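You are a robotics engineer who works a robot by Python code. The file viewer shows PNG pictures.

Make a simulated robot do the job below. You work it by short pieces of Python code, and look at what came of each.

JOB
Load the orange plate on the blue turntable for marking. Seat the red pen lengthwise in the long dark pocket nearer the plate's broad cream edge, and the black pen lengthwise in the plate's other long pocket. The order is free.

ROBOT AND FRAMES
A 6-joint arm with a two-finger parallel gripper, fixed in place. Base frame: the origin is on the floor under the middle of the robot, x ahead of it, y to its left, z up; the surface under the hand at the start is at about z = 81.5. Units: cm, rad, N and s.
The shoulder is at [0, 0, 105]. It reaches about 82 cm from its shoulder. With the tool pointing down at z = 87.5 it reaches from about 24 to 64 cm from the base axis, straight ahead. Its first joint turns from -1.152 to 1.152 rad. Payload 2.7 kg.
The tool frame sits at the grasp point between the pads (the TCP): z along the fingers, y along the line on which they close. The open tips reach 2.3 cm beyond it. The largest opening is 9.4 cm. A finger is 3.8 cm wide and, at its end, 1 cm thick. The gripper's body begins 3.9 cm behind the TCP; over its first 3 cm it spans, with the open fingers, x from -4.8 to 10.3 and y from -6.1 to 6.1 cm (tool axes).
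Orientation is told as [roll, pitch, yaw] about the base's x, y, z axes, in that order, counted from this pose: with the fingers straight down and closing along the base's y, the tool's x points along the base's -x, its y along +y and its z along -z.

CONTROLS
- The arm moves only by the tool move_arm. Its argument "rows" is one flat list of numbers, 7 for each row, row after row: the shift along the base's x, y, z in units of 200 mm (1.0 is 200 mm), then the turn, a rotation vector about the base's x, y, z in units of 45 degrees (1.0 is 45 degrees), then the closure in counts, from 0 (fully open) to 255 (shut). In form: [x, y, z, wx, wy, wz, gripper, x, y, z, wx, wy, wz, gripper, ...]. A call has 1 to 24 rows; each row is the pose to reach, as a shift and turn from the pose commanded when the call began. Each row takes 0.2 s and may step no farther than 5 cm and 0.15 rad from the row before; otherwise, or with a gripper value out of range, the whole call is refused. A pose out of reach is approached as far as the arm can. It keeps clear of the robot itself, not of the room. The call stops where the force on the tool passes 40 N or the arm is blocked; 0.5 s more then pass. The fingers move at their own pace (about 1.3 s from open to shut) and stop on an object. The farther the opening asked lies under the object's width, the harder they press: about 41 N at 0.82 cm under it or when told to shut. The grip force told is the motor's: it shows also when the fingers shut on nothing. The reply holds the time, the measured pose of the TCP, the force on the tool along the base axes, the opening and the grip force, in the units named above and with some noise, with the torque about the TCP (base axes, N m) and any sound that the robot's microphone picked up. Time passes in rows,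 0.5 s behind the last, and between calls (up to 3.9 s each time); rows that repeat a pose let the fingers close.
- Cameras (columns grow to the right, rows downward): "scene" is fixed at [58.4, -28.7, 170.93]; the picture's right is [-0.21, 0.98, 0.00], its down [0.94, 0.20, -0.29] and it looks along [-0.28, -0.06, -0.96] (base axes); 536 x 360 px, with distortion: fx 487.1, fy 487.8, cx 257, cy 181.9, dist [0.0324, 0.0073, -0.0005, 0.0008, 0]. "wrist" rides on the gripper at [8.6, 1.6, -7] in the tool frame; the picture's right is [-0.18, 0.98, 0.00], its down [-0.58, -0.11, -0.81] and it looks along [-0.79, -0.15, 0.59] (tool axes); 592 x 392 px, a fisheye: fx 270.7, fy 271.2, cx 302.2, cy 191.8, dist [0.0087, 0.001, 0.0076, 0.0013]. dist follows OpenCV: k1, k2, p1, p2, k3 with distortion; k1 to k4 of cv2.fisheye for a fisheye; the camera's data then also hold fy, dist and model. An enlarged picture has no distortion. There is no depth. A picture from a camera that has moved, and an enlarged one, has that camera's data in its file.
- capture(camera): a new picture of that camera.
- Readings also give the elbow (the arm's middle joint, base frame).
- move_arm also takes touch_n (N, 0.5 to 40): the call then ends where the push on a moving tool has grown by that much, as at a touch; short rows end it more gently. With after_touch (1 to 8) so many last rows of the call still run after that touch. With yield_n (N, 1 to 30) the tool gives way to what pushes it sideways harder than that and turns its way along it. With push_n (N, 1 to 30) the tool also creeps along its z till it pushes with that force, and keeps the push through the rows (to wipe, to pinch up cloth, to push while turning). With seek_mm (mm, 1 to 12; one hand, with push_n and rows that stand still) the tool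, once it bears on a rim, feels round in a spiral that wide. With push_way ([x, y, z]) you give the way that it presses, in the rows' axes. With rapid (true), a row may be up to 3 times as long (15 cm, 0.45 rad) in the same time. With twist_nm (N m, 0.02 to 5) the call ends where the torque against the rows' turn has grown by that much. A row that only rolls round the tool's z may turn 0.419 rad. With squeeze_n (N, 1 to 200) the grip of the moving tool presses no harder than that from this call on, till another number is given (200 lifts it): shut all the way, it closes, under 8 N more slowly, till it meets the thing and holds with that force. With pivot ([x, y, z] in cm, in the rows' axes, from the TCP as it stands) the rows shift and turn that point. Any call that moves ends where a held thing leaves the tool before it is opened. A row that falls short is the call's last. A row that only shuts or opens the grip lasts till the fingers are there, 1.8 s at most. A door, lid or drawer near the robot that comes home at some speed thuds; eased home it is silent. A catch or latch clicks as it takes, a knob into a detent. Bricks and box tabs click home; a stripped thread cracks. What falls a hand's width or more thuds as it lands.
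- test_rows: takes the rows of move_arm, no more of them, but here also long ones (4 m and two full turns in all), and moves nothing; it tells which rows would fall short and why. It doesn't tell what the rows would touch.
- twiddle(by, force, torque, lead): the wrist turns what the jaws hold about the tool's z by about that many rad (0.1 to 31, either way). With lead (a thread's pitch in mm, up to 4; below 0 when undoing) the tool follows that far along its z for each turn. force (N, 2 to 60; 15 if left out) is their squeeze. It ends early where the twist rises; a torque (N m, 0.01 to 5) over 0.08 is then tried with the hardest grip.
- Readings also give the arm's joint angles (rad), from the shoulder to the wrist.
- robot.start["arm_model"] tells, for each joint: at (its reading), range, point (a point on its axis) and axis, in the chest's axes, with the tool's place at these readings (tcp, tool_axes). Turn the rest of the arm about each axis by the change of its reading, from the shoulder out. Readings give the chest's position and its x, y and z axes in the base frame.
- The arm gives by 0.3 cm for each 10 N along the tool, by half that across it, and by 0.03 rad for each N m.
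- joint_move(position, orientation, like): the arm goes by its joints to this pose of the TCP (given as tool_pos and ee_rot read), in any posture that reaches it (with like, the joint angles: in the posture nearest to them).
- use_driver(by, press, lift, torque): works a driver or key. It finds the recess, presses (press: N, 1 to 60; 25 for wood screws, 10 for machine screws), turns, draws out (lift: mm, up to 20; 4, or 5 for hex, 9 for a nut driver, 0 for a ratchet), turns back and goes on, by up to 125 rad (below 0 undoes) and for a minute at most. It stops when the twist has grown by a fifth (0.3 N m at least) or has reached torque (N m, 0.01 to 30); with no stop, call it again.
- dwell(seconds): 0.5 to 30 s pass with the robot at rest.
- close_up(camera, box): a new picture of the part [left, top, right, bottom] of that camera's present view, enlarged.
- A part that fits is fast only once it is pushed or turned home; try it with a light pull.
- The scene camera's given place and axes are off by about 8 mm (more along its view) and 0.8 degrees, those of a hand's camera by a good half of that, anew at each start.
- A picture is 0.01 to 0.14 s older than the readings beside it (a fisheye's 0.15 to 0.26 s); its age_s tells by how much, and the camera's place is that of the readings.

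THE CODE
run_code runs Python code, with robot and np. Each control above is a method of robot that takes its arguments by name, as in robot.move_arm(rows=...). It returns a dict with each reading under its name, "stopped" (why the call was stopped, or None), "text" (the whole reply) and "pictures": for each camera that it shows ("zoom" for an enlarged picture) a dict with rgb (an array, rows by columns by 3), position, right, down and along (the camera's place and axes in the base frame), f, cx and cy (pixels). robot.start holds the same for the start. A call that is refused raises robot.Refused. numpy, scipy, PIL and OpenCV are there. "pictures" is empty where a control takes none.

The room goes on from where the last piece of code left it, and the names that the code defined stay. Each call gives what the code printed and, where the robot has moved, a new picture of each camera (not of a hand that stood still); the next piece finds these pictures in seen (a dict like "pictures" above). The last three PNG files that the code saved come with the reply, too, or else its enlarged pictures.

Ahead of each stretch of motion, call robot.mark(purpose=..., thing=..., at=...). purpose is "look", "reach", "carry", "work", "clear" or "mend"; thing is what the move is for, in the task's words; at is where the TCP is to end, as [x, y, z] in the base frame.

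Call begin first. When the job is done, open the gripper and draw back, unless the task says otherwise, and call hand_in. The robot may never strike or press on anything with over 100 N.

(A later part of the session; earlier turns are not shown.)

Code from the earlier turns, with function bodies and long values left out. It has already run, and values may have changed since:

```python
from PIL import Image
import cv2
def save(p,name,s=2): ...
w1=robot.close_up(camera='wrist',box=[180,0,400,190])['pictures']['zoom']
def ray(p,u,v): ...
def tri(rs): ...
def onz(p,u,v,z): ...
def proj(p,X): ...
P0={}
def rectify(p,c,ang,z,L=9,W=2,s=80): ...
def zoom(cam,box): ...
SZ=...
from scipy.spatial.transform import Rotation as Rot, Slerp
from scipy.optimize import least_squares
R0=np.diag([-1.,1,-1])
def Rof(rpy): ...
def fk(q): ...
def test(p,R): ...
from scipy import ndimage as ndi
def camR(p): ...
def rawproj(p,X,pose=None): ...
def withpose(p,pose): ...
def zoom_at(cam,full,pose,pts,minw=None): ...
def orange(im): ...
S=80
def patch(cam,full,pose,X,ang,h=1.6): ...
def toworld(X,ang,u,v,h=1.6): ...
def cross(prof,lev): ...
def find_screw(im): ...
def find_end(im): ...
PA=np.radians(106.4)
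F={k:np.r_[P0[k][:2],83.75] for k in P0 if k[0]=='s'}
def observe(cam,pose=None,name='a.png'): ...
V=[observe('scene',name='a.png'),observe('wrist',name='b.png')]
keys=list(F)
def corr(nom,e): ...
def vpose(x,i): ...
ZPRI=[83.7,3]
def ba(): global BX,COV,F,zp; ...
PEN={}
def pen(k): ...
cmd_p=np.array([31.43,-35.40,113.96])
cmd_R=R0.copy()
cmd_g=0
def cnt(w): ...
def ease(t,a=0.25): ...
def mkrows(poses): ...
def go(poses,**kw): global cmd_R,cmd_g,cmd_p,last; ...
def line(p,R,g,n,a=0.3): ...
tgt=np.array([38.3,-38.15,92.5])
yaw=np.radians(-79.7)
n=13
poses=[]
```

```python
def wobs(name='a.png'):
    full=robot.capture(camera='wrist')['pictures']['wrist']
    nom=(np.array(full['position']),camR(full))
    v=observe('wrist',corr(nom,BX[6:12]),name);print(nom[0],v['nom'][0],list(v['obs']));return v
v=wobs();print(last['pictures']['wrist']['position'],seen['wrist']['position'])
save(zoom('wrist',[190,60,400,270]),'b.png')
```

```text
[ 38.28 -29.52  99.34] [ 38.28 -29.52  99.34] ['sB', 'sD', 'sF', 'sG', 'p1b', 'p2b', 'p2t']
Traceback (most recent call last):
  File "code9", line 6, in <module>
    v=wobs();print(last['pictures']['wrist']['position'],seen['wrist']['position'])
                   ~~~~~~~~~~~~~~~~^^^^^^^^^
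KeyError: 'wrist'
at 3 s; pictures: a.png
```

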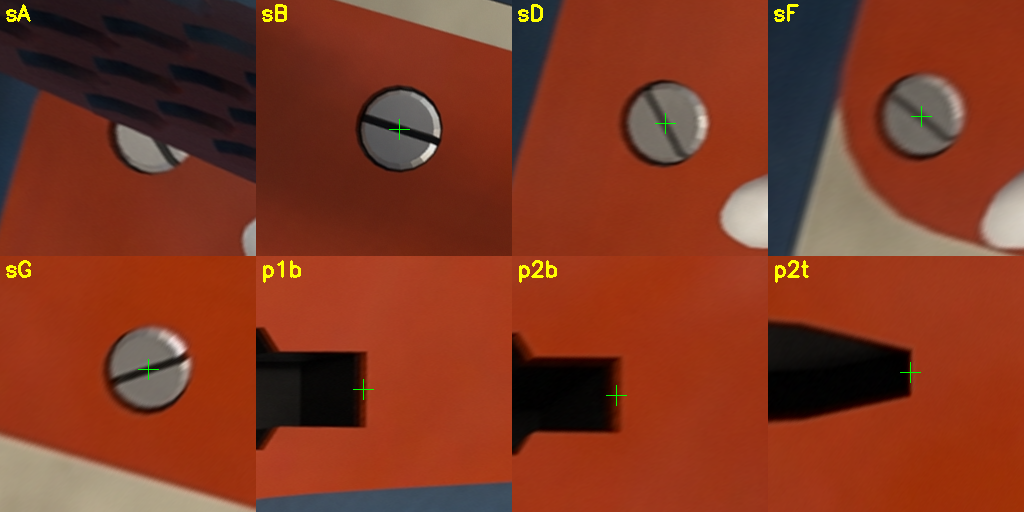

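```python
V.append(v);ba()
for k in 'br':
    t,b=pen(k);print(k,t.round(2),b.round(2),((t+b)/2).round(2),np.degrees(np.arctan2(*(b-t)[1::-1])).round(2))
fz=zoom('wrist',[190,60,400,270]);save(fz,'b.png');print({a:b for a,b in fz.items() if a!='rgb'})
```

```text
rms 0.29 max 1.0
scene [0.3617 0.3833 0.1564 0.0045 0.0038 0.0087] 
wrist [ 0.027  -0.0204 -0.1091  0.001  -0.0016 -0.0058] [0.0815 0.2733 0.2039 0.001  0.0043 0.0032] 
z 83.83 0.35
p1b [ 45.62 -46.26  83.83] [0.07 0.09]
p1t [ 41.47 -31.7   83.83] [0.08 0.07]
p2b [ 58.1  -46.87  83.83] [0.1  0.14]
p2t [ 53.94 -32.32  83.83] [0.1  0.13]
b [ 39.64 -45.02  84.38] [ 37.09 -31.05  84.38] [ 38.36 -38.03  84.38] 100.34
r [ 51.11 -44.96  84.38] [ 48.58 -30.98  84.38] [ 49.84 -37.97  84.38] 100.28
{'position': array([ 38.28, -29.52,  99.34]), 'right': array([ 1.    , -0.0024, -0.0033]), 'down': array([ 0.0012, -0.5936,  0.8048]), 'along': array([-0.0038, -0.8048, -0.5936]), 'f': 665.0, 'cx': 318.5, 'cy': 377.9, 'age_s': 0.238}
at 3 s; pictures: b.png
```

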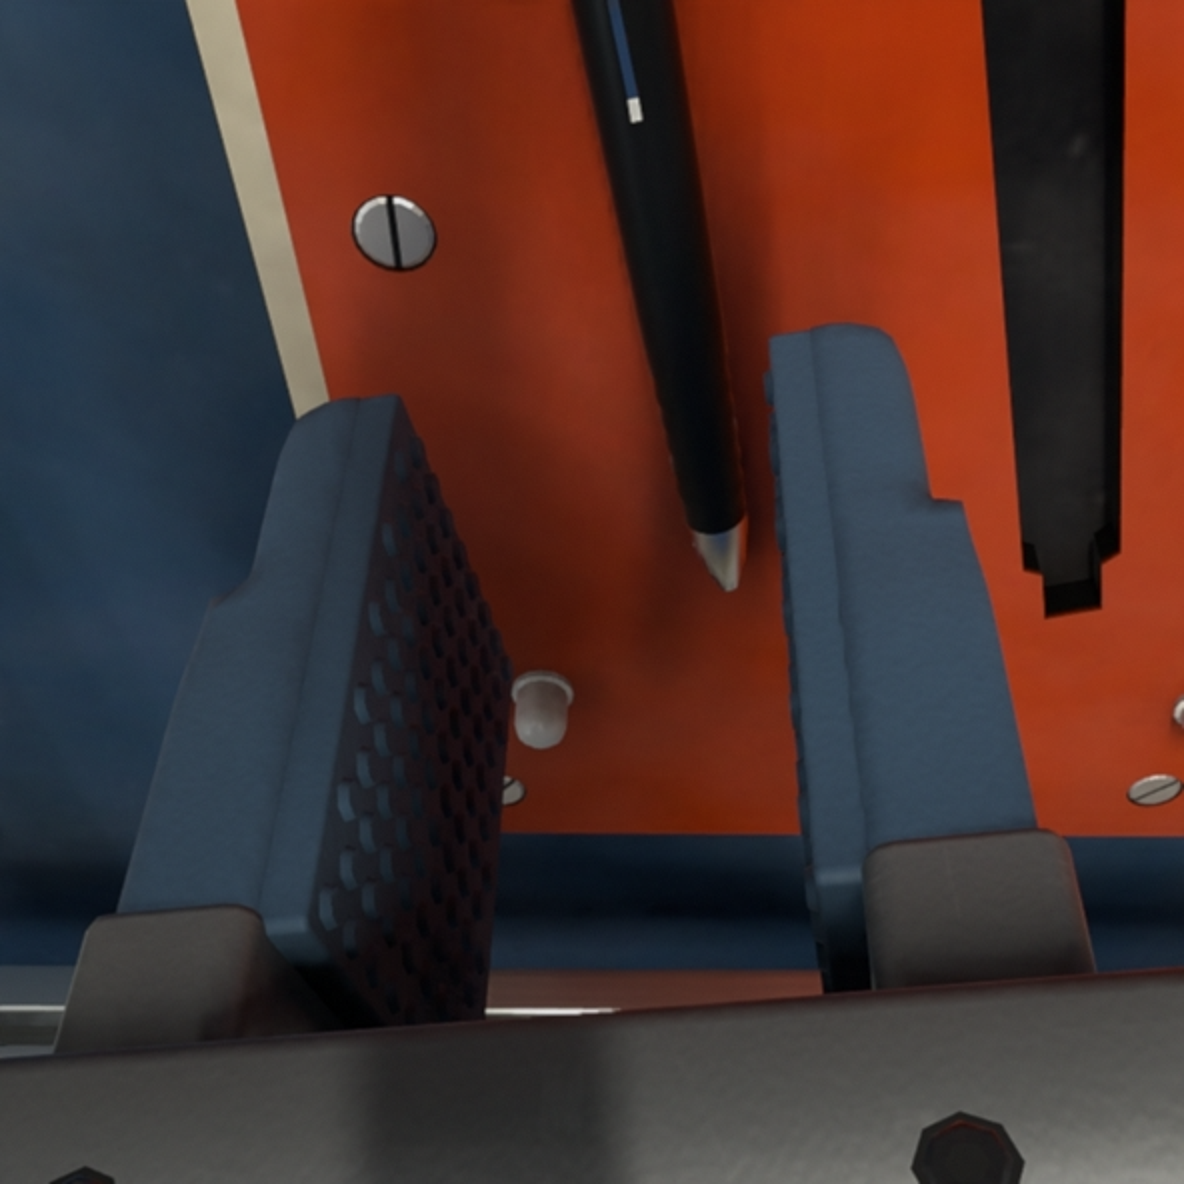

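```python
T0=(np.array(robot.start['tool_pos']),Rof(robot.start['ee_rot']));T1=(np.array(last['tool_pos']),Rof(last['ee_rot']))
for T,v in((T0,V[1]),(T1,V[2])):
    print((v['nom'][0]-T[0])@T[1],(T[1].T@v['nom'][1]).round(4).T.tolist())
CN=(np.mean([(v['nom'][0]-T[0])@T[1] for T,v in((T0,V[1]),(T1,V[2]))],0),Rot.from_matrix([T[1].T@v['nom'][1] for T,v in((T0,V[1]),(T1,V[2]))]).mean().as_matrix())
CT=corr(CN,BX[6:12])
for sg,a,b in((-1,(168,856),(398,395)),(1,(1130,708),(770,338))):
    o1,d1=ray(withpose(w1,CT),a[0]/2-.25,a[1]/2-.25);o2,d2=ray(withpose(fz,CT),b[0]/2-.25,b[1]/2-.25)
    print(tri([(o1-[0,sg*3.2,0],d1),(o2,d2)]))
# far bottom corner of left finger
o,d=ray(withpose(fz,CT),512/2,668/2);print(o+d*(-1.55-o[1])/d[1])
o,d=ray(withpose(w1,CT),320/2,1080/2);print(o+d*(-4.75-o[1])/d[1])
```

```text
[ 8.56316572  1.62683776 -6.83694316] [[-0.1823, 0.9832, 0.0016], [-0.5827, -0.1067, -0.8056], [-0.7919, -0.1479, 0.5924]]
[ 8.32731502  1.54795285 -6.97803458] [[-0.1831, 0.9831, -0.0001], [-0.5824, -0.1085, -0.8056], [-0.792, -0.1475, 0.5924]]
(array([ 1.79701733, -1.72226096,  2.15094692]), [np.float64(0.003446680294355064), np.float64(0.0034466802943556867)])
(array([1.79894168, 1.42589506, 2.19248334]), [np.float64(0.01089212283862643), np.float64(0.010892122838626318)])
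[-1.42603129 -1.55        1.79265328]
[-1.68181387 -4.75        1.86882562]
at 3 s; pictures: none, as the robot has not moved
```

```python
p,R=fk(last['joint angles']);print(p,Rot.from_matrix(R@R0).as_euler('xyz'),(V[2]['nom'][0]-p)@R)
print(seen.keys(),[ (k,seen[k]['position']) for k in seen])
print(last.keys(),last['pictures'].keys())
print(robot.test_rows(rows=[0,0,0,0,0,0,cmd_g]))
```

```text
[ 38.24983137 -38.07510336  92.40481097] [-0.00348363  0.00418466 -1.3879889 ] [ 8.43601484  1.56085974 -6.90542729]
dict_keys(['scene', 'wrist']) [('scene', array([ 58.4 , -28.7 , 170.93])), ('wrist', array([ 38.28, -29.52,  99.34]))]
dict_keys(['stopped', 'text', 'time_s', 'tool_pos', 'ee_rot', 'contact_force', 'ft_torque', 'gripper_width', 'finger_force', 'joint angles', 'elbow', "joints allow a turn about the tool's z of", 'chest position', 'chest axes', 'pictures']) dict_keys([])
{'stopped': None, 'text': 'every row is in reach', 'every row is in reach': '', 'pictures': {}}
at 3 s; pictures: scene, wrist
```

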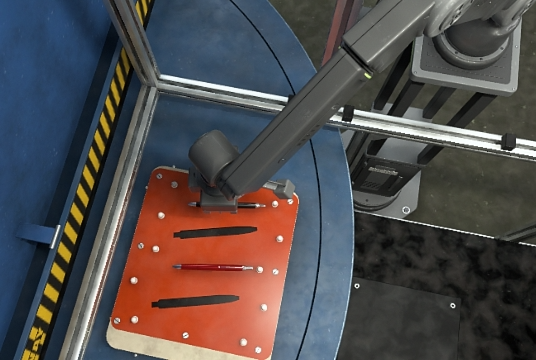

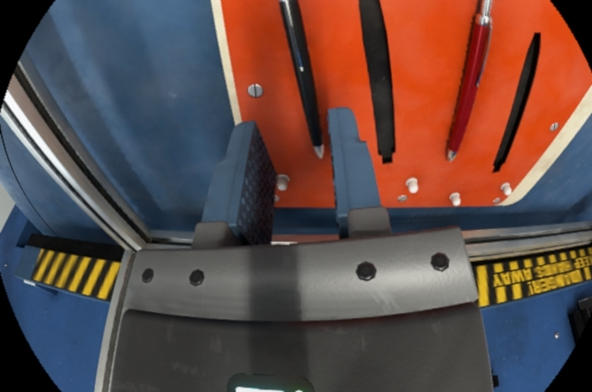

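```python
CN=(np.array([8.56,1.6,-6.96]),CN[1])
def toolest(rep,camnom):
    pf,Rf=fk(rep['joint angles']);Rc=camnom[1]@CN[1].T
    R=Rot.from_matrix([Rf,Rc,Rof(rep['ee_rot'])]).mean([1,2,1]).as_matrix()
    return 0.6*pf+0.2*np.array(rep['tool_pos'])+0.2*(camnom[0]-R@CN[0]),R
V[1]['T']=toolest(robot.start,V[1]['nom']);V[2]['T']=toolest(last,V[2]['nom'])
def cdir(p,u,v):
    d=np.array([(u/2-.25-p['cx'])/p['f'],(v/2-.25-p['cy'])/p['f'],1]);return d/np.linalg.norm(d)
FO=[(-1,9.4,cdir(w1,168,856)),(1,9.4,cdir(w1,1130,708)),(-1,2.99,cdir(fz,398,395)),(1,2.99,cdir(fz,770,338))]
def tpose(x,i): return corr(V[i]['T'],x[41+6*i:47+6*i])
def camof(T,x):
    c=corr(CN,x[6:12]);return T[0]+T[1]@c[0],T[1]@c[1]
def vpose(x,i):
    return corr(V[i]['nom'],x[:6]) if V[i]['cam']=='scene' else camof(tpose(x,i),x)
def ba():
    global F,BX,zp,COV,CT
    def res(x):
        r=[x[0:3]/[.6,.6,1.2],x[3:6]/0.011,x[6:9]/0.35,x[9:12]/0.006,[(x[12]-ZPRI[0])/ZPRI[1],(x[13]-0.01)/0.02],(x[38:41]-[1.85,0.05,2.24])/[0.12,0.05,0.08]]
        o,R=corr(CN,x[6:12])
        for sg,w,d in FO:
            q=(np.array([x[38],sg*(w/2+x[39]),x[40]])-o)@R;n=np.linalg.norm(q);r.append((q/n-d)*n/0.025)
        for i,v in enumerate(V):
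            e=x[41+6*i:47+6*i];r+=[e[:3]/0.045,e[3:]/0.001]
            o,R=vpose(x,i)
            for k,d in v['obs'].items():
                j=keys.index(k);X=np.r_[x[14+2*j:16+2*j],x[12]+(x[13] if k[0]=='s' else 0)]
                q=(X-o)@R;n=np.linalg.norm(q);r.append((q/n-d)*n/0.012)
        return np.concatenate(r)
    x0=np.zeros(41+6*len(V));x0[12]=83.7;x0[14:38]=np.concatenate([F[k][:2] for k in keys]);x0[38:41]=[1.85,.05,2.24]
    s=least_squares(res,x0,loss='soft_l1',f_scale=2.5,x_scale='jac');BX=s.x;zp=BX[12];CT=corr(CN,BX[6:12])
    COV=np.linalg.inv(s.jac.T@s.jac);sd=np.sqrt(np.diag(COV))
    F={k:np.r_[BX[14+2*j:16+2*j],zp] for j,k in enumerate(keys)}
    print('rms',np.sqrt(np.mean(s.fun**2)).round(2),'max',np.abs(s.fun).max().round(1))
    print('wrist',BX[6:12].round(4),sd[6:12].round(4),'\nz',zp.round(2),sd[12].round(2),'finger',BX[38:41].round(2))
    for j,k in enumerate(keys):
        if k[0]=='p': print(k,F[k].round(2),sd[14+2*j:16+2*j].round(2))
    print('view err',BX[47:].reshape(-1,6).round(3))
    for k in 'br':
        t,b=pen(k);print(k,t.round(2),b.round(2),((t+b)/2).round(2),np.degrees(np.arctan2(*(b-t)[1::-1])).round(2))
    p,R=tpose(BX,len(V)-1);print('tool',p.round(2),Rot.from_matrix(R@R0).as_euler('xyz').round(4),'cmd',cmd_p.round(2))
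ba()
```

```text
rms 0.3 max 1.0
wrist [ 0.1919 -0.1025 -0.0153  0.0006 -0.0039 -0.0038] [0.036  0.0826 0.0805 0.001  0.0028 0.0021] 
z 83.67 0.12 finger [1.86 0.08 2.23]
p1b [ 45.77 -46.24  83.67] [0.06 0.07]
p1t [ 41.64 -31.61  83.67] [0.05 0.06]
p2b [ 58.3  -46.89  83.67] [0.09 0.1 ]
p2t [ 54.17 -32.27  83.67] [0.07 0.09]
view err [[-0.002 -0.006  0.     0.     0.    -0.   ]
 [ 0.004 -0.004 -0.001 -0.     0.     0.   ]]
b [ 39.77 -44.98  84.22] [ 37.25 -30.94  84.22] [ 38.51 -37.96  84.22] 100.17
r [ 51.29 -44.95  84.22] [ 48.78 -30.91  84.22] [ 50.04 -37.93  84.22] 100.12
tool [ 38.24 -38.08  92.39] [-0.0027  0.0025 -1.3893] cmd [ 38.3  -38.15  92.5 ]
at 3 s; pictures: none, as the robot has not moved
```

```python
Rg=Rof([0,0,np.radians(100.17-180)]);pg=np.array([38.56,-38.02,86.25])
poses=line(pg,Rg,cnt(2.4),6)+[(pg,Rg,cnt(2.4)),(pg,Rg,255)]
robot.mark(purpose='reach',thing='black pen',at=list(pg))
go(poses,squeeze_n=15)
v=wobs()
save(zoom('wrist',[190,0,400,210]),'b.png')
```

```text
time_s: 6.1
tool_pos: [38.47, -38.0, 86.33]
ee_rot: [-0.005, 0.002, -1.396]
contact_force: [-0.2, 0.5, 0.1]
mean force: [0.05, -0.06, -0.07]
ft_torque: [0.03, 0.02, 0.01]
gripper_width: 0.98
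finger_force: 20.3
joint angles: [0.689, 0.937, 0.0, 1.321, -0.002, 0.888, 0.709]
elbow: [21.4, -17.64, 121.8]
joints allow a turn about the tool's z of: [2.269, -3.665]
chest position: [0.01, -0.03, 105.1]
chest axes: [[1.0, 0.0, 0.0], [0.0, 1.0, 0.0], [0.0, 0.0, 1.0]]
cmd [ 38.56 -38.02  86.25] [ 0.     0.    -1.393]
[ 38.64 -29.38  93.27] [ 38.64 -29.38  93.27] ['sF', 'p1b', 'p1t', 'p2b']
at 6 s; pictures: scene, wrist, a.png, b.png
```

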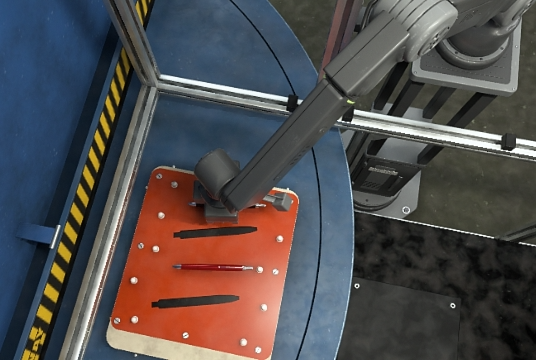

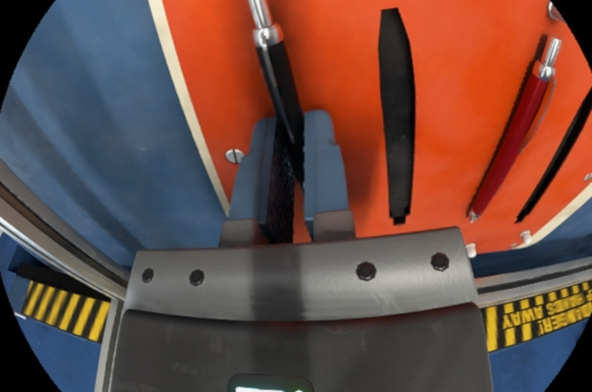

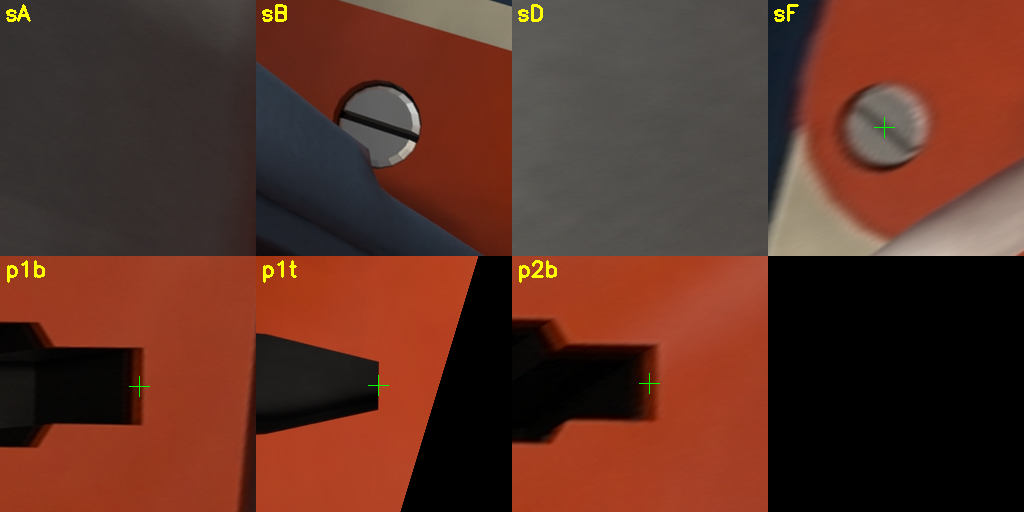

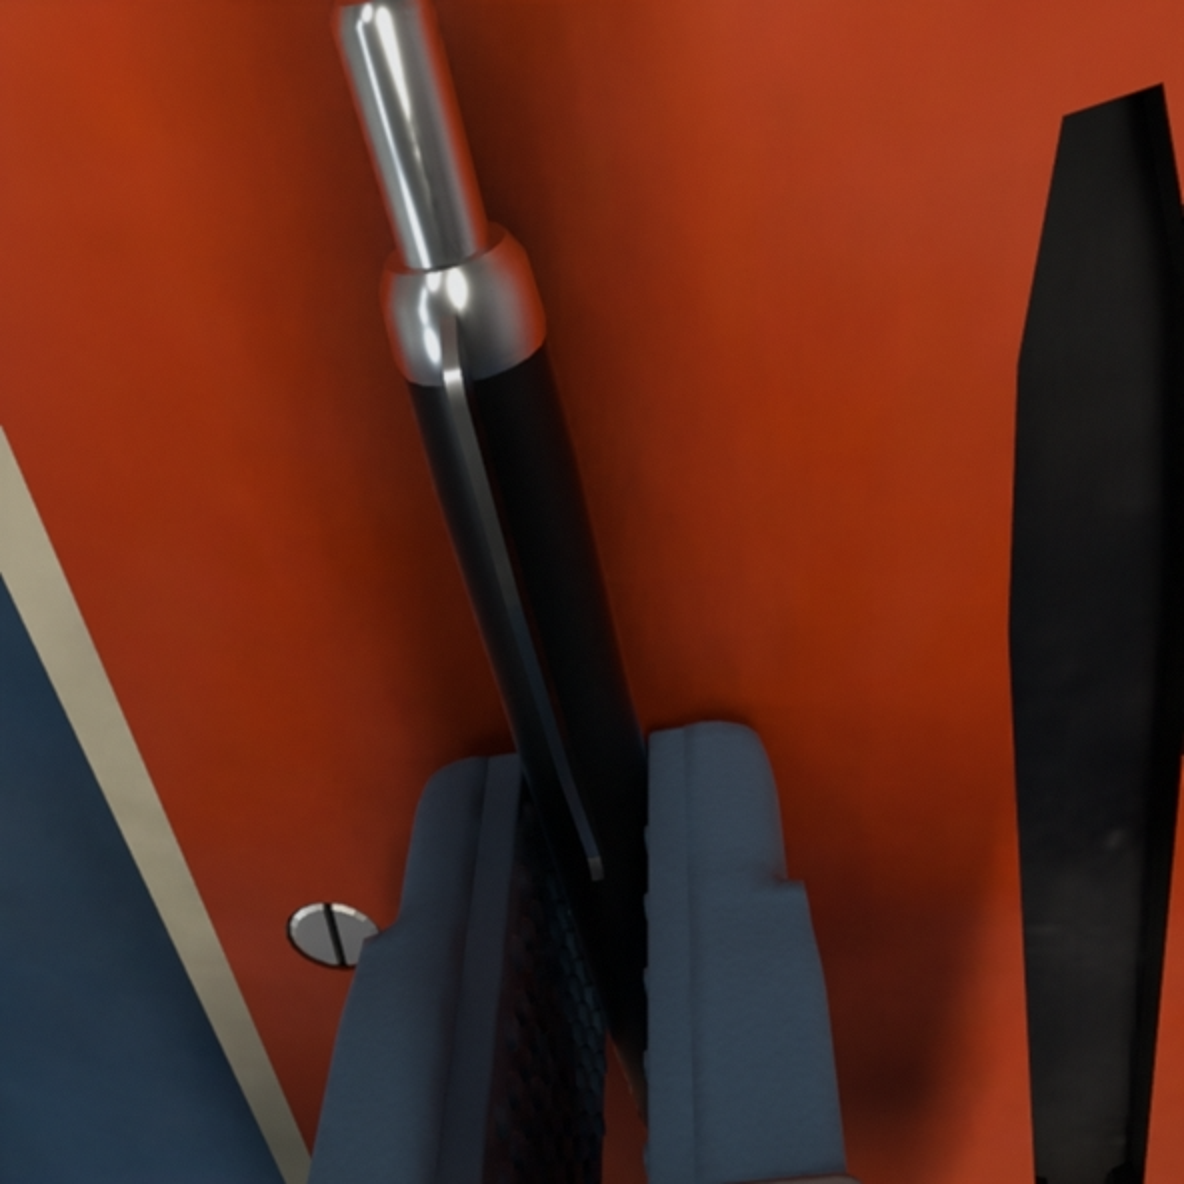

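```python
def nudge(v,k,du,dv=0):
    o,R=camof(v['T'],BX);d=R@v['obs'][k];X=o+d*(zp-o[2])/d[2]
    X=toworld(X,PA+(np.pi if k[-1]=='b' else 0),128+du,128+dv);q=(X-o)@R;v['obs'][k]=q/np.linalg.norm(q)
v['T']=toolest(last,v['nom']);nudge(v,'p1b',4);nudge(v,'p2b',8,-1);nudge(V[2],'p1b',3);nudge(V[2],'p2b',4)
V.append(v);ba()
gz=zoom('wrist',[190,0,400,210])
T=tpose(BX,len(V)-1);t,b=pen('b');print('pen in tool (from scene)',(t-T[0])@T[1],(b-T[0])@T[1])
zt=((t+b)/2-T[0])@T[1][:,2]
def draw_pen(p,t,b,im,col=(0,255,0),s=2):
    a=(b-t)/np.linalg.norm(b-t);n=np.cross(a,t-p['position']);n/=np.linalg.norm(n);L=np.linalg.norm(b-t)/14.25
    prof=[(0,.15),(1.55,.45),(4.5,.53),(6,.55),(11,.55),(12.4,.51),(12.9,.52),(13.0,.26),(14.25,.26)]
    for sg in(-1,1):
        pts=np.array([proj(p,t+a*x*L+sg*n*r)*s+(s-1)/2 for x,r in prof]).round().astype(np.int32);cv2.polylines(im,[pts],False,col,1)
    for x,r in(prof[1],prof[5],prof[-1]):
        pts=np.array([proj(p,t+a*x*L+sg*n*r)*s+(s-1)/2 for sg in(-1,1)]).round().astype(np.int32);cv2.polylines(im,[pts],False,col,1)
def big(p): return cv2.resize(p['rgb'],None,fx=2,fy=2,interpolation=cv2.INTER_CUBIC)
im=big(gz);draw_pen(withpose(gz,camof(T,BX)),t,b,im);Image.fromarray(im).save('a.png')
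```

```text
rms 0.33 max 1.3
wrist [ 0.189  -0.0965  0.0084  0.0007 -0.0037 -0.0034] [0.0353 0.0814 0.076  0.001  0.0028 0.002 ] 
z 83.75 0.11 finger [1.85 0.07 2.23]
p1b [ 45.75 -46.23  83.75] [0.05 0.07]
p1t [ 41.64 -31.63  83.75] [0.04 0.06]
p2b [ 58.24 -46.89  83.75] [0.07 0.1 ]
p2t [ 54.13 -32.29  83.75] [0.06 0.09]
view err [[-0.015 -0.015  0.001  0.001  0.    -0.   ]
 [-0.    -0.009 -0.034 -0.     0.     0.001]
 [ 0.015 -0.005  0.032 -0.    -0.    -0.001]]
b [ 39.76 -44.96  84.3 ] [ 37.26 -30.96  84.3 ] [ 38.51 -37.96  84.3 ] 100.14
r [ 51.25 -44.94  84.3 ] [ 48.76 -30.93  84.3 ] [ 50.   -37.94  84.3 ] 100.09
tool [ 38.5  -38.03  86.31] [-0.0043  0.0017 -1.3966] cmd [ 38.56 -38.02  86.25]
pen in tool (from scene) [-7.04958686  0.05313975  2.00027781] [7.17865446 0.01356023 2.02488006]
at 6 s; pictures: a.png
```

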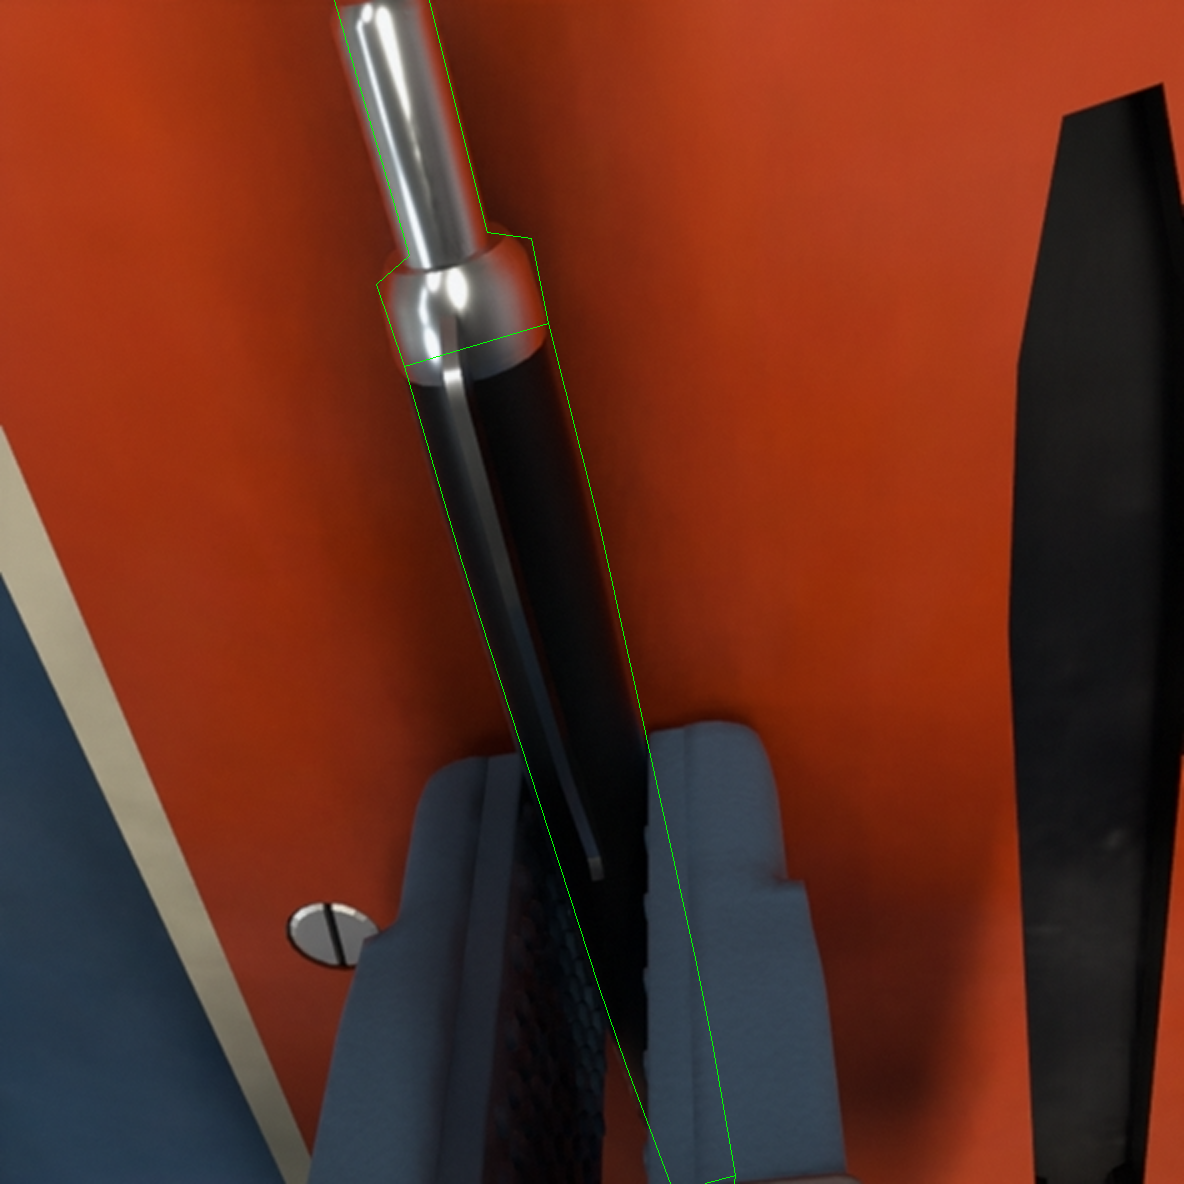

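```python
def pocket(k):
    b,t=F[k+'b'],F[k+'t'];return (b+t)/2,np.arctan2(*(t-b)[1::-1])
c1,a1=pocket('p1');y0=np.radians(100.17-180)
w=np.r_[0.15,0.7,np.ones(21),0.55];s=np.cumsum(w)/w.sum()
zs=np.interp(np.arange(1,25),[0,1,2,3,4,6,17,20,23,24],[86.25,87.0,88.2,89.3,90.0,90.6,90.6,89.6,87.9,87.6])
poses=[(np.r_[cmd_p[:2]+(c1[:2]-cmd_p[:2])*ease(k),z],Rof([0,0,y0+(a1-y0)*k]),255) for k,z in zip(s,zs)]
print(robot.test_rows(rows=mkrows(poses))['text']); print(np.array(mkrows(poses)).reshape(-1,7)[-3:])
```

```text
would fall short: row 23, 24 (row 23: joint 6 at its end (1 is at the shoulder); short by 0.1 cm and 0.855 rad; another posture of the arm reaches the last pose)
[[ 2.53294075e-01 -4.47659287e-02  1.10833333e-01  0.00000000e+00
   0.00000000e+00  3.83806319e+00  2.55000000e+02]
 [ 2.56157580e-01 -4.52720103e-02  8.25000000e-02 -0.00000000e+00
  -0.00000000e+00 -3.97785704e+00  2.55000000e+02]
 [ 2.56570061e-01 -4.53449102e-02  6.75000000e-02 -0.00000000e+00
  -0.00000000e+00 -3.87661316e+00  2.55000000e+02]]
at 6 s; pictures: scene, wrist
```

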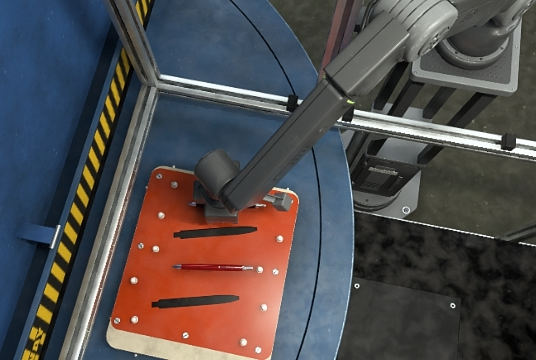

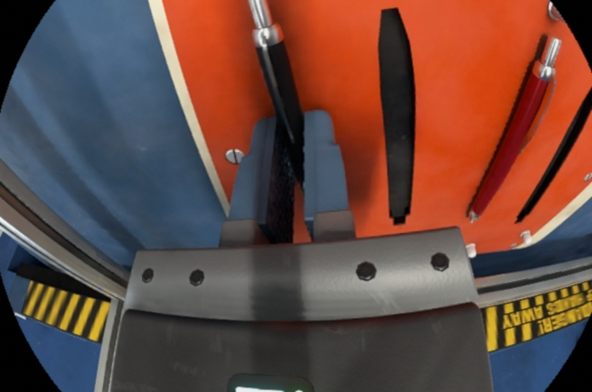

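```python
def mkrows(poses):
    rows=[];pp,RR=cmd_p,cmd_R;prev=np.zeros(3)
    for p,R,g in poses:
        assert np.linalg.norm(p-pp)<5 and Rot.from_matrix(R@RR.T).magnitude()<0.15,(p-pp,Rot.from_matrix(R@RR.T).magnitude())
        pp,RR=p,R;rv=Rot.from_matrix(R@cmd_R.T).as_rotvec()
        if np.linalg.norm(rv-prev)>3: rv=rv*(1-2*np.pi/np.linalg.norm(rv))
        prev=rv;rows+=list((p-cmd_p)/20)+list(rv/(np.pi/4))+[g]
    return [float(x) for x in rows]
tx=robot.test_rows(rows=mkrows(poses))['text'];print(tx)
if tx.startswith('every'):
    robot.mark(purpose='carry',thing='black pen',at=[c1[0],c1[1],86.1])
    go(poses)
    v=wobs();v['T']=toolest(last,v['nom'])
    hz=zoom('wrist',[190,0,400,210]);im=big(hz)
    PT=(np.array([-7.16,0.0,2.0]),np.array([7.07,0.01,2.02]))
    draw_pen(withpose(hz,CT),*PT,im);Image.fromarray(im).save('b.png')
```

```text
every row is in reach
time_s: 11.6
tool_pos: [43.68, -38.84, 87.59]
ee_rot: [0.003, 0.003, 1.845]
contact_force: [0.4, 0.4, -0.5]
ft_torque: [-0.03, 0.0, -0.04]
gripper_width: 0.01
finger_force: 5.8
joint angles: [0.644, 1.052, 0.0, 1.044, -0.005, 1.045, -2.487]
elbow: [23.46, -17.29, 118.7]
joints allow a turn about the tool's z of: [5.411, -0.524]
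chest position: [0.01, -0.03, 105.1]
chest axes: [[1.0, 0.0, 0.0], [0.0, 1.0, 0.0], [0.0, 0.0, 1.0]]
stopped in row 24: the held thing left the tool; the commanded pose is now the measured one
cmd [ 43.68 -38.84  87.59] [0.003 0.003 1.845]
[ 44.46 -47.69  94.56] [ 44.46 -47.69  94.56] ['sB', 'sG', 'sH', 'p2t']
at 12 s; pictures: scene, wrist, a.png, b.png
```

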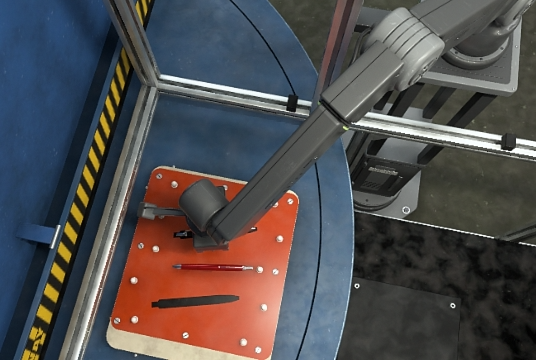

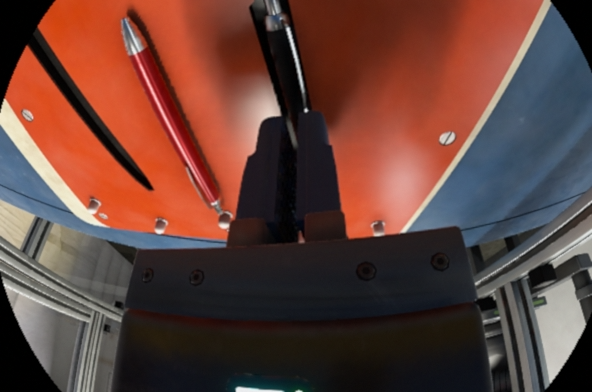

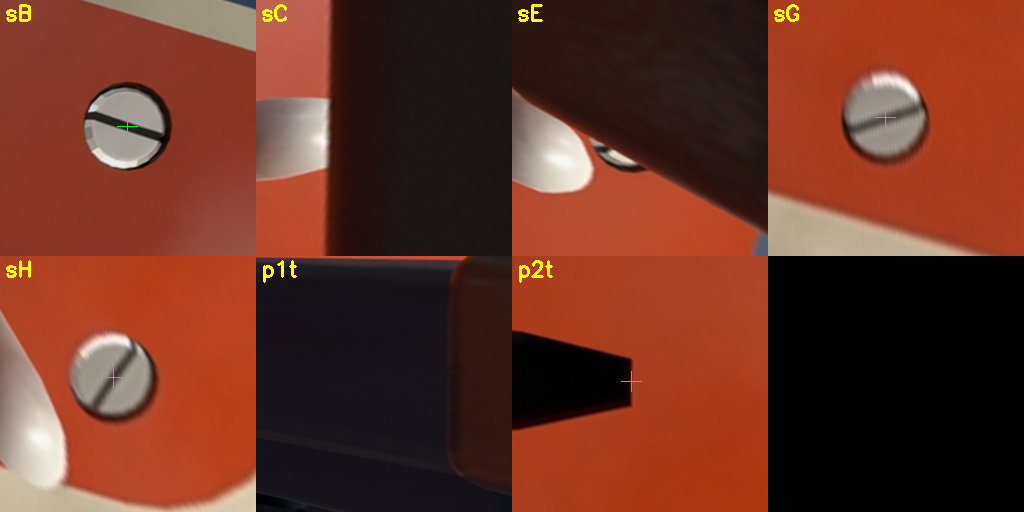

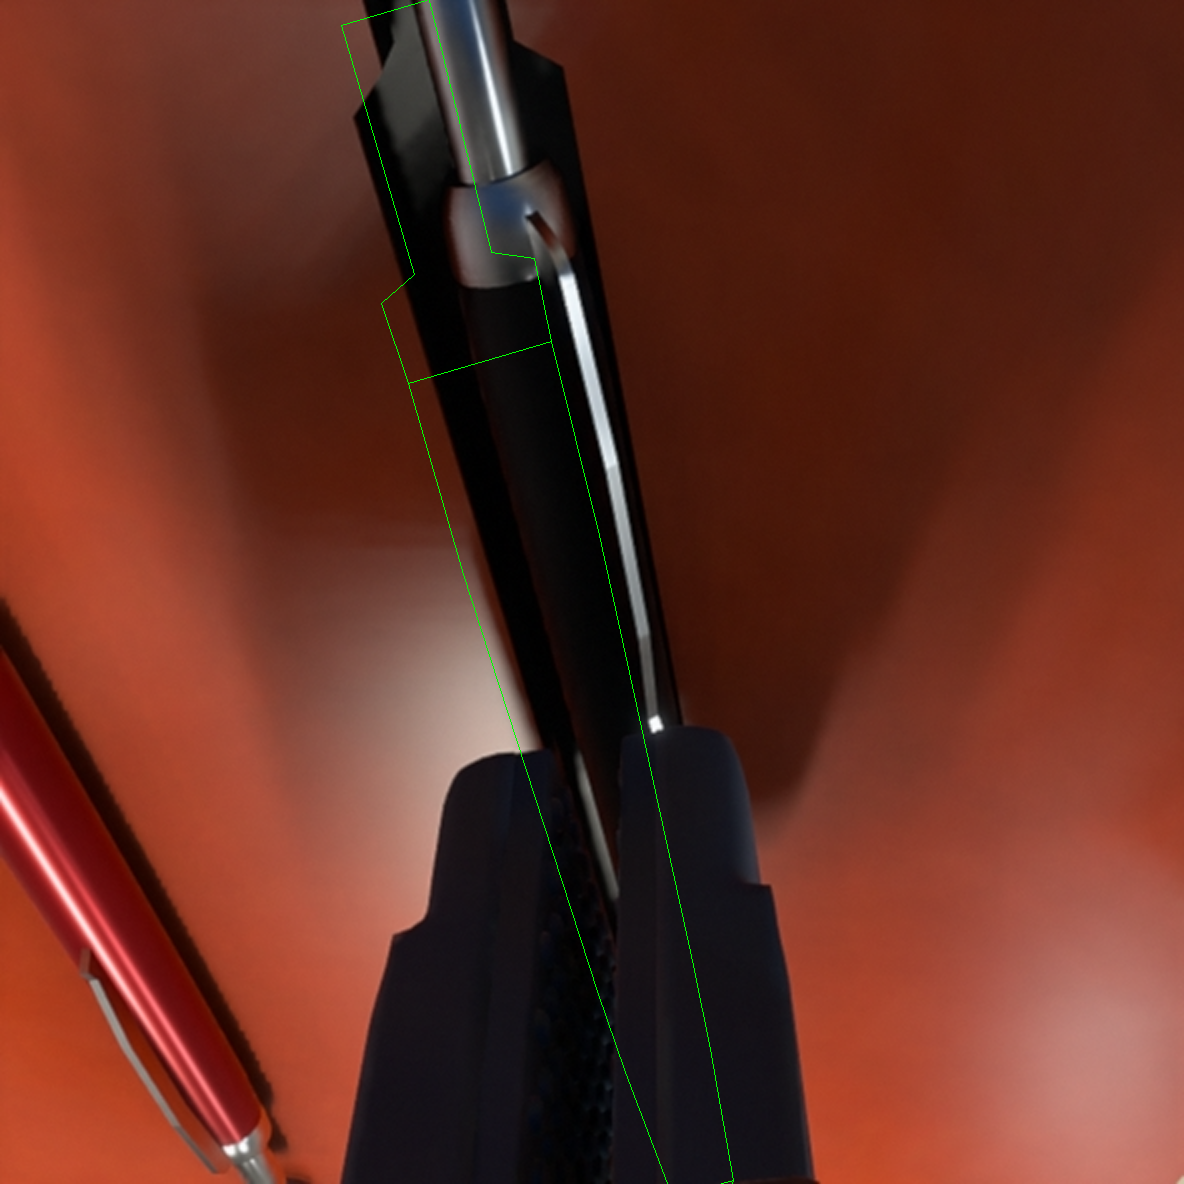

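```python
V.append(v);ba()
a=zoom('scene',[170,202,260,262]);save(a,'a.png');print(a['age_s'])
b=zoom('wrist',[230,0,350,120]);print(b['age_s'])
im=big(b);c1,a1=pocket('p1');A=np.array([np.cos(a1),np.sin(a1),0])
draw_pen(withpose(b,vpose(BX,len(V)-1)),c1+7.11*A+[0,0,-0.05],c1-7.11*A+[0,0,-0.05],im)
im=(255*(im/255.)**0.6).astype('u1');Image.fromarray(im).save('b.png')
save(robot.capture(camera='wrist')['pictures']['wrist'],'c.png')
```

```text
rms 0.36 max 1.4
wrist [ 0.1921 -0.0998  0.0114  0.0005 -0.0039 -0.0037] [0.0299 0.0784 0.0652 0.0008 0.0023 0.0018] 
z 83.77 0.1 finger [1.85 0.07 2.23]
p1b [ 45.74 -46.23  83.77] [0.04 0.04]
p1t [ 41.63 -31.63  83.77] [0.03 0.03]
p2b [ 58.22 -46.89  83.77] [0.06 0.06]
p2t [ 54.12 -32.3   83.77] [0.04 0.05]
view err [[-0.015 -0.009  0.003  0.     0.     0.   ]
 [ 0.    -0.012 -0.044 -0.     0.     0.001]
 [ 0.012 -0.009  0.019 -0.    -0.    -0.   ]
 [ 0.003 -0.005  0.019  0.001  0.    -0.001]]
b [ 39.76 -44.96  84.32] [ 37.26 -30.96  84.32] [ 38.51 -37.96  84.32] 100.12
r [ 51.24 -44.95  84.32] [ 48.75 -30.94  84.32] [ 50.   -37.94  84.32] 100.07
tool [ 43.68 -38.95  87.6 ] [2.5000e-03 1.8000e-03 1.8452e+00] cmd [ 43.68 -38.84  87.59]
0.075
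0.232
at 12 s; pictures: a.png, b.png, c.png
```

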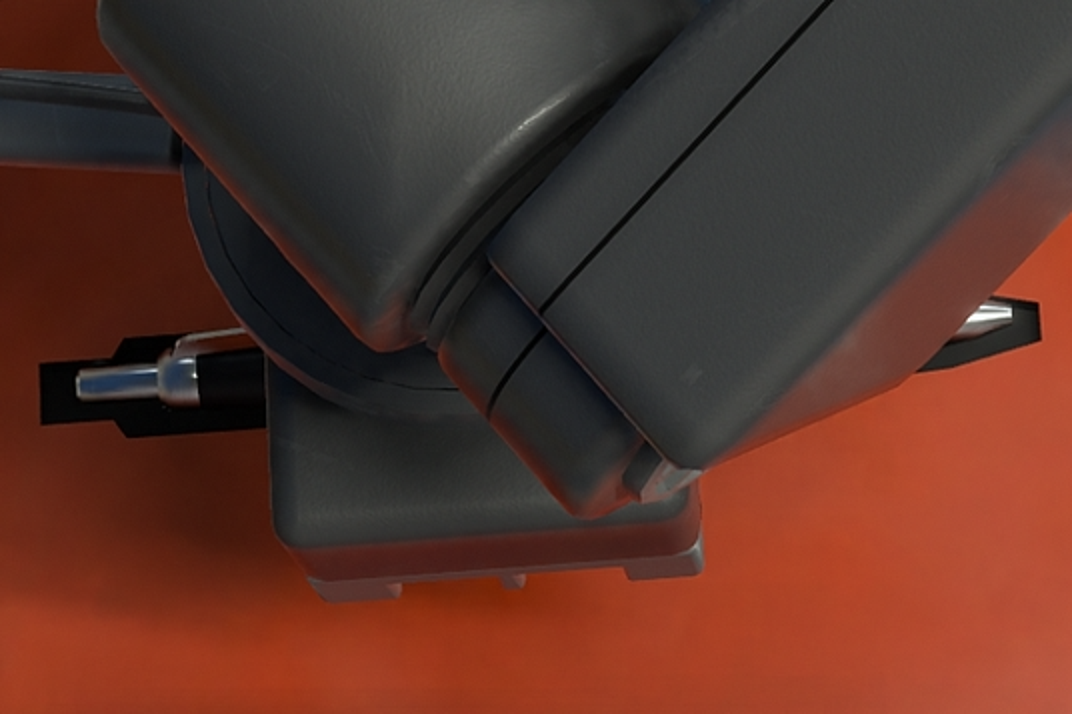

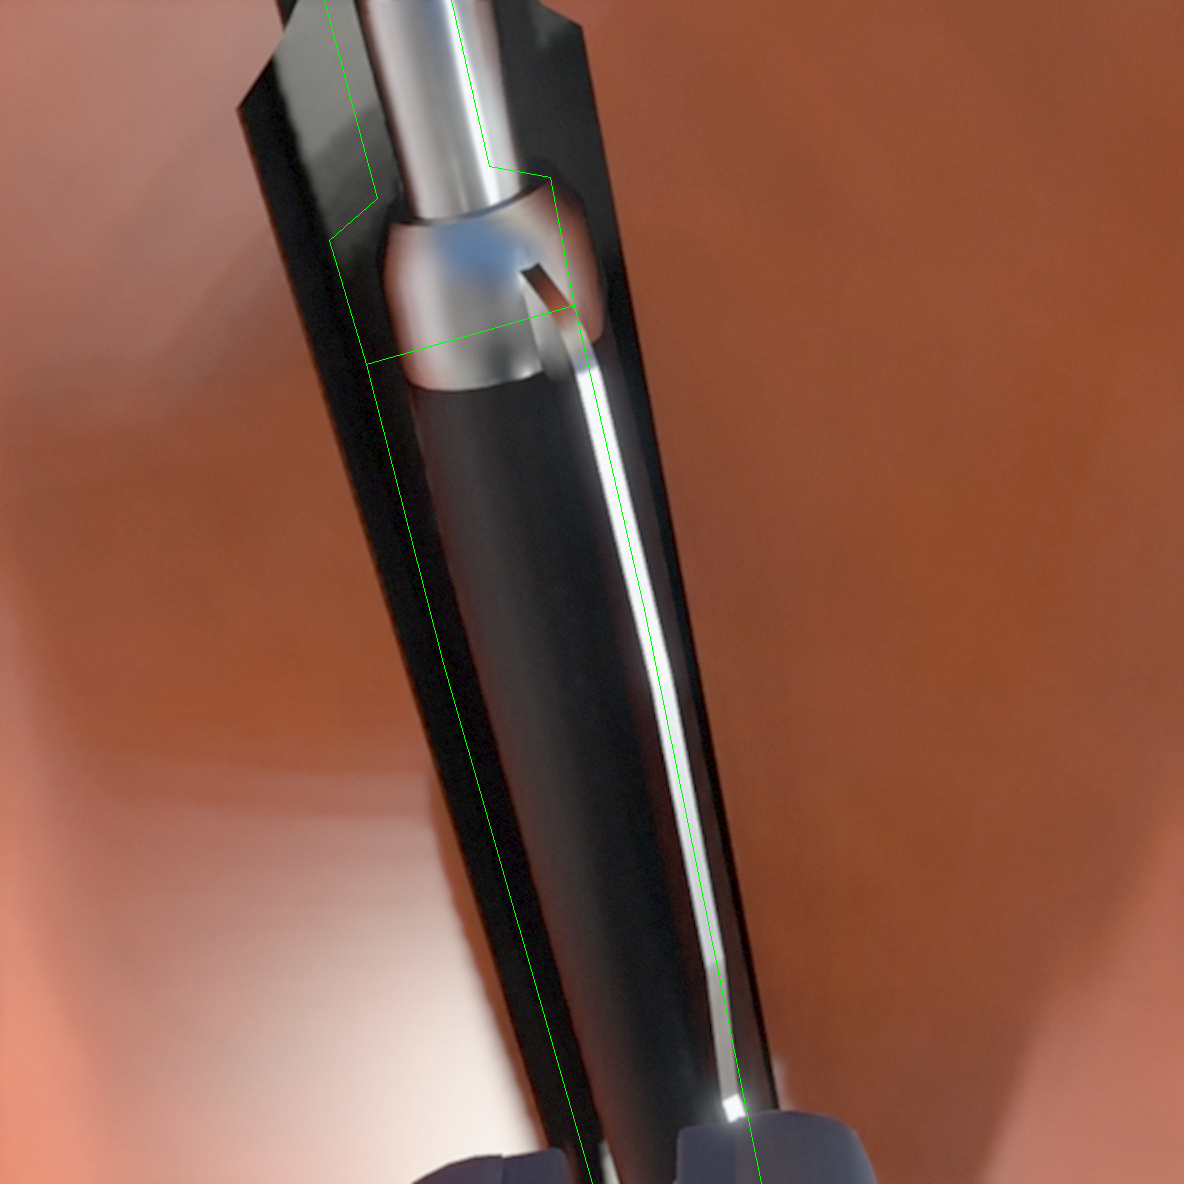

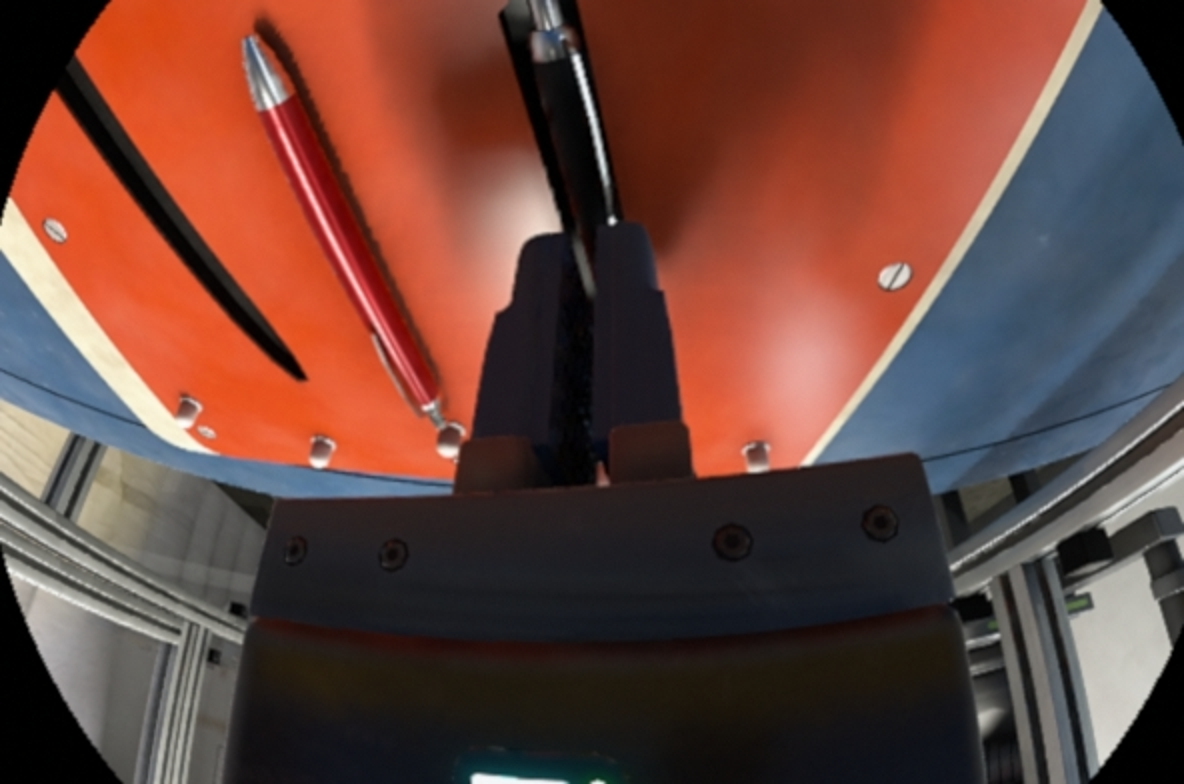

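```python
def padface(p,y):
    p=withpose(p,CT);s=120
    xx,zz=np.meshgrid(np.arange(-2.5*s,2.5*s)/s,np.arange(-2.6*s,2.8*s)/s)
    d=np.stack([xx,0*xx+y,zz],-1)-p['position'];w=d@p['along']
    im=cv2.remap(p['rgb'],(p['cx']+p['f']*(d@p['right'])/w).astype('f4'),(p['cy']+p['f']*(d@p['down'])/w).astype('f4'),cv2.INTER_CUBIC)
    im=np.clip(400*(im/255.)**0.6,0,255).astype('u1')
    for z in(0,1,1.75,2,2.3): im[int((z+2.6)*s),::4]=255
    return im
Image.fromarray(np.hstack([padface(fz,-1.55),padface(w1,-4.75),padface(w1,4.75)])).save('a.png')
```

```text
at 12 s; pictures: a.png
```

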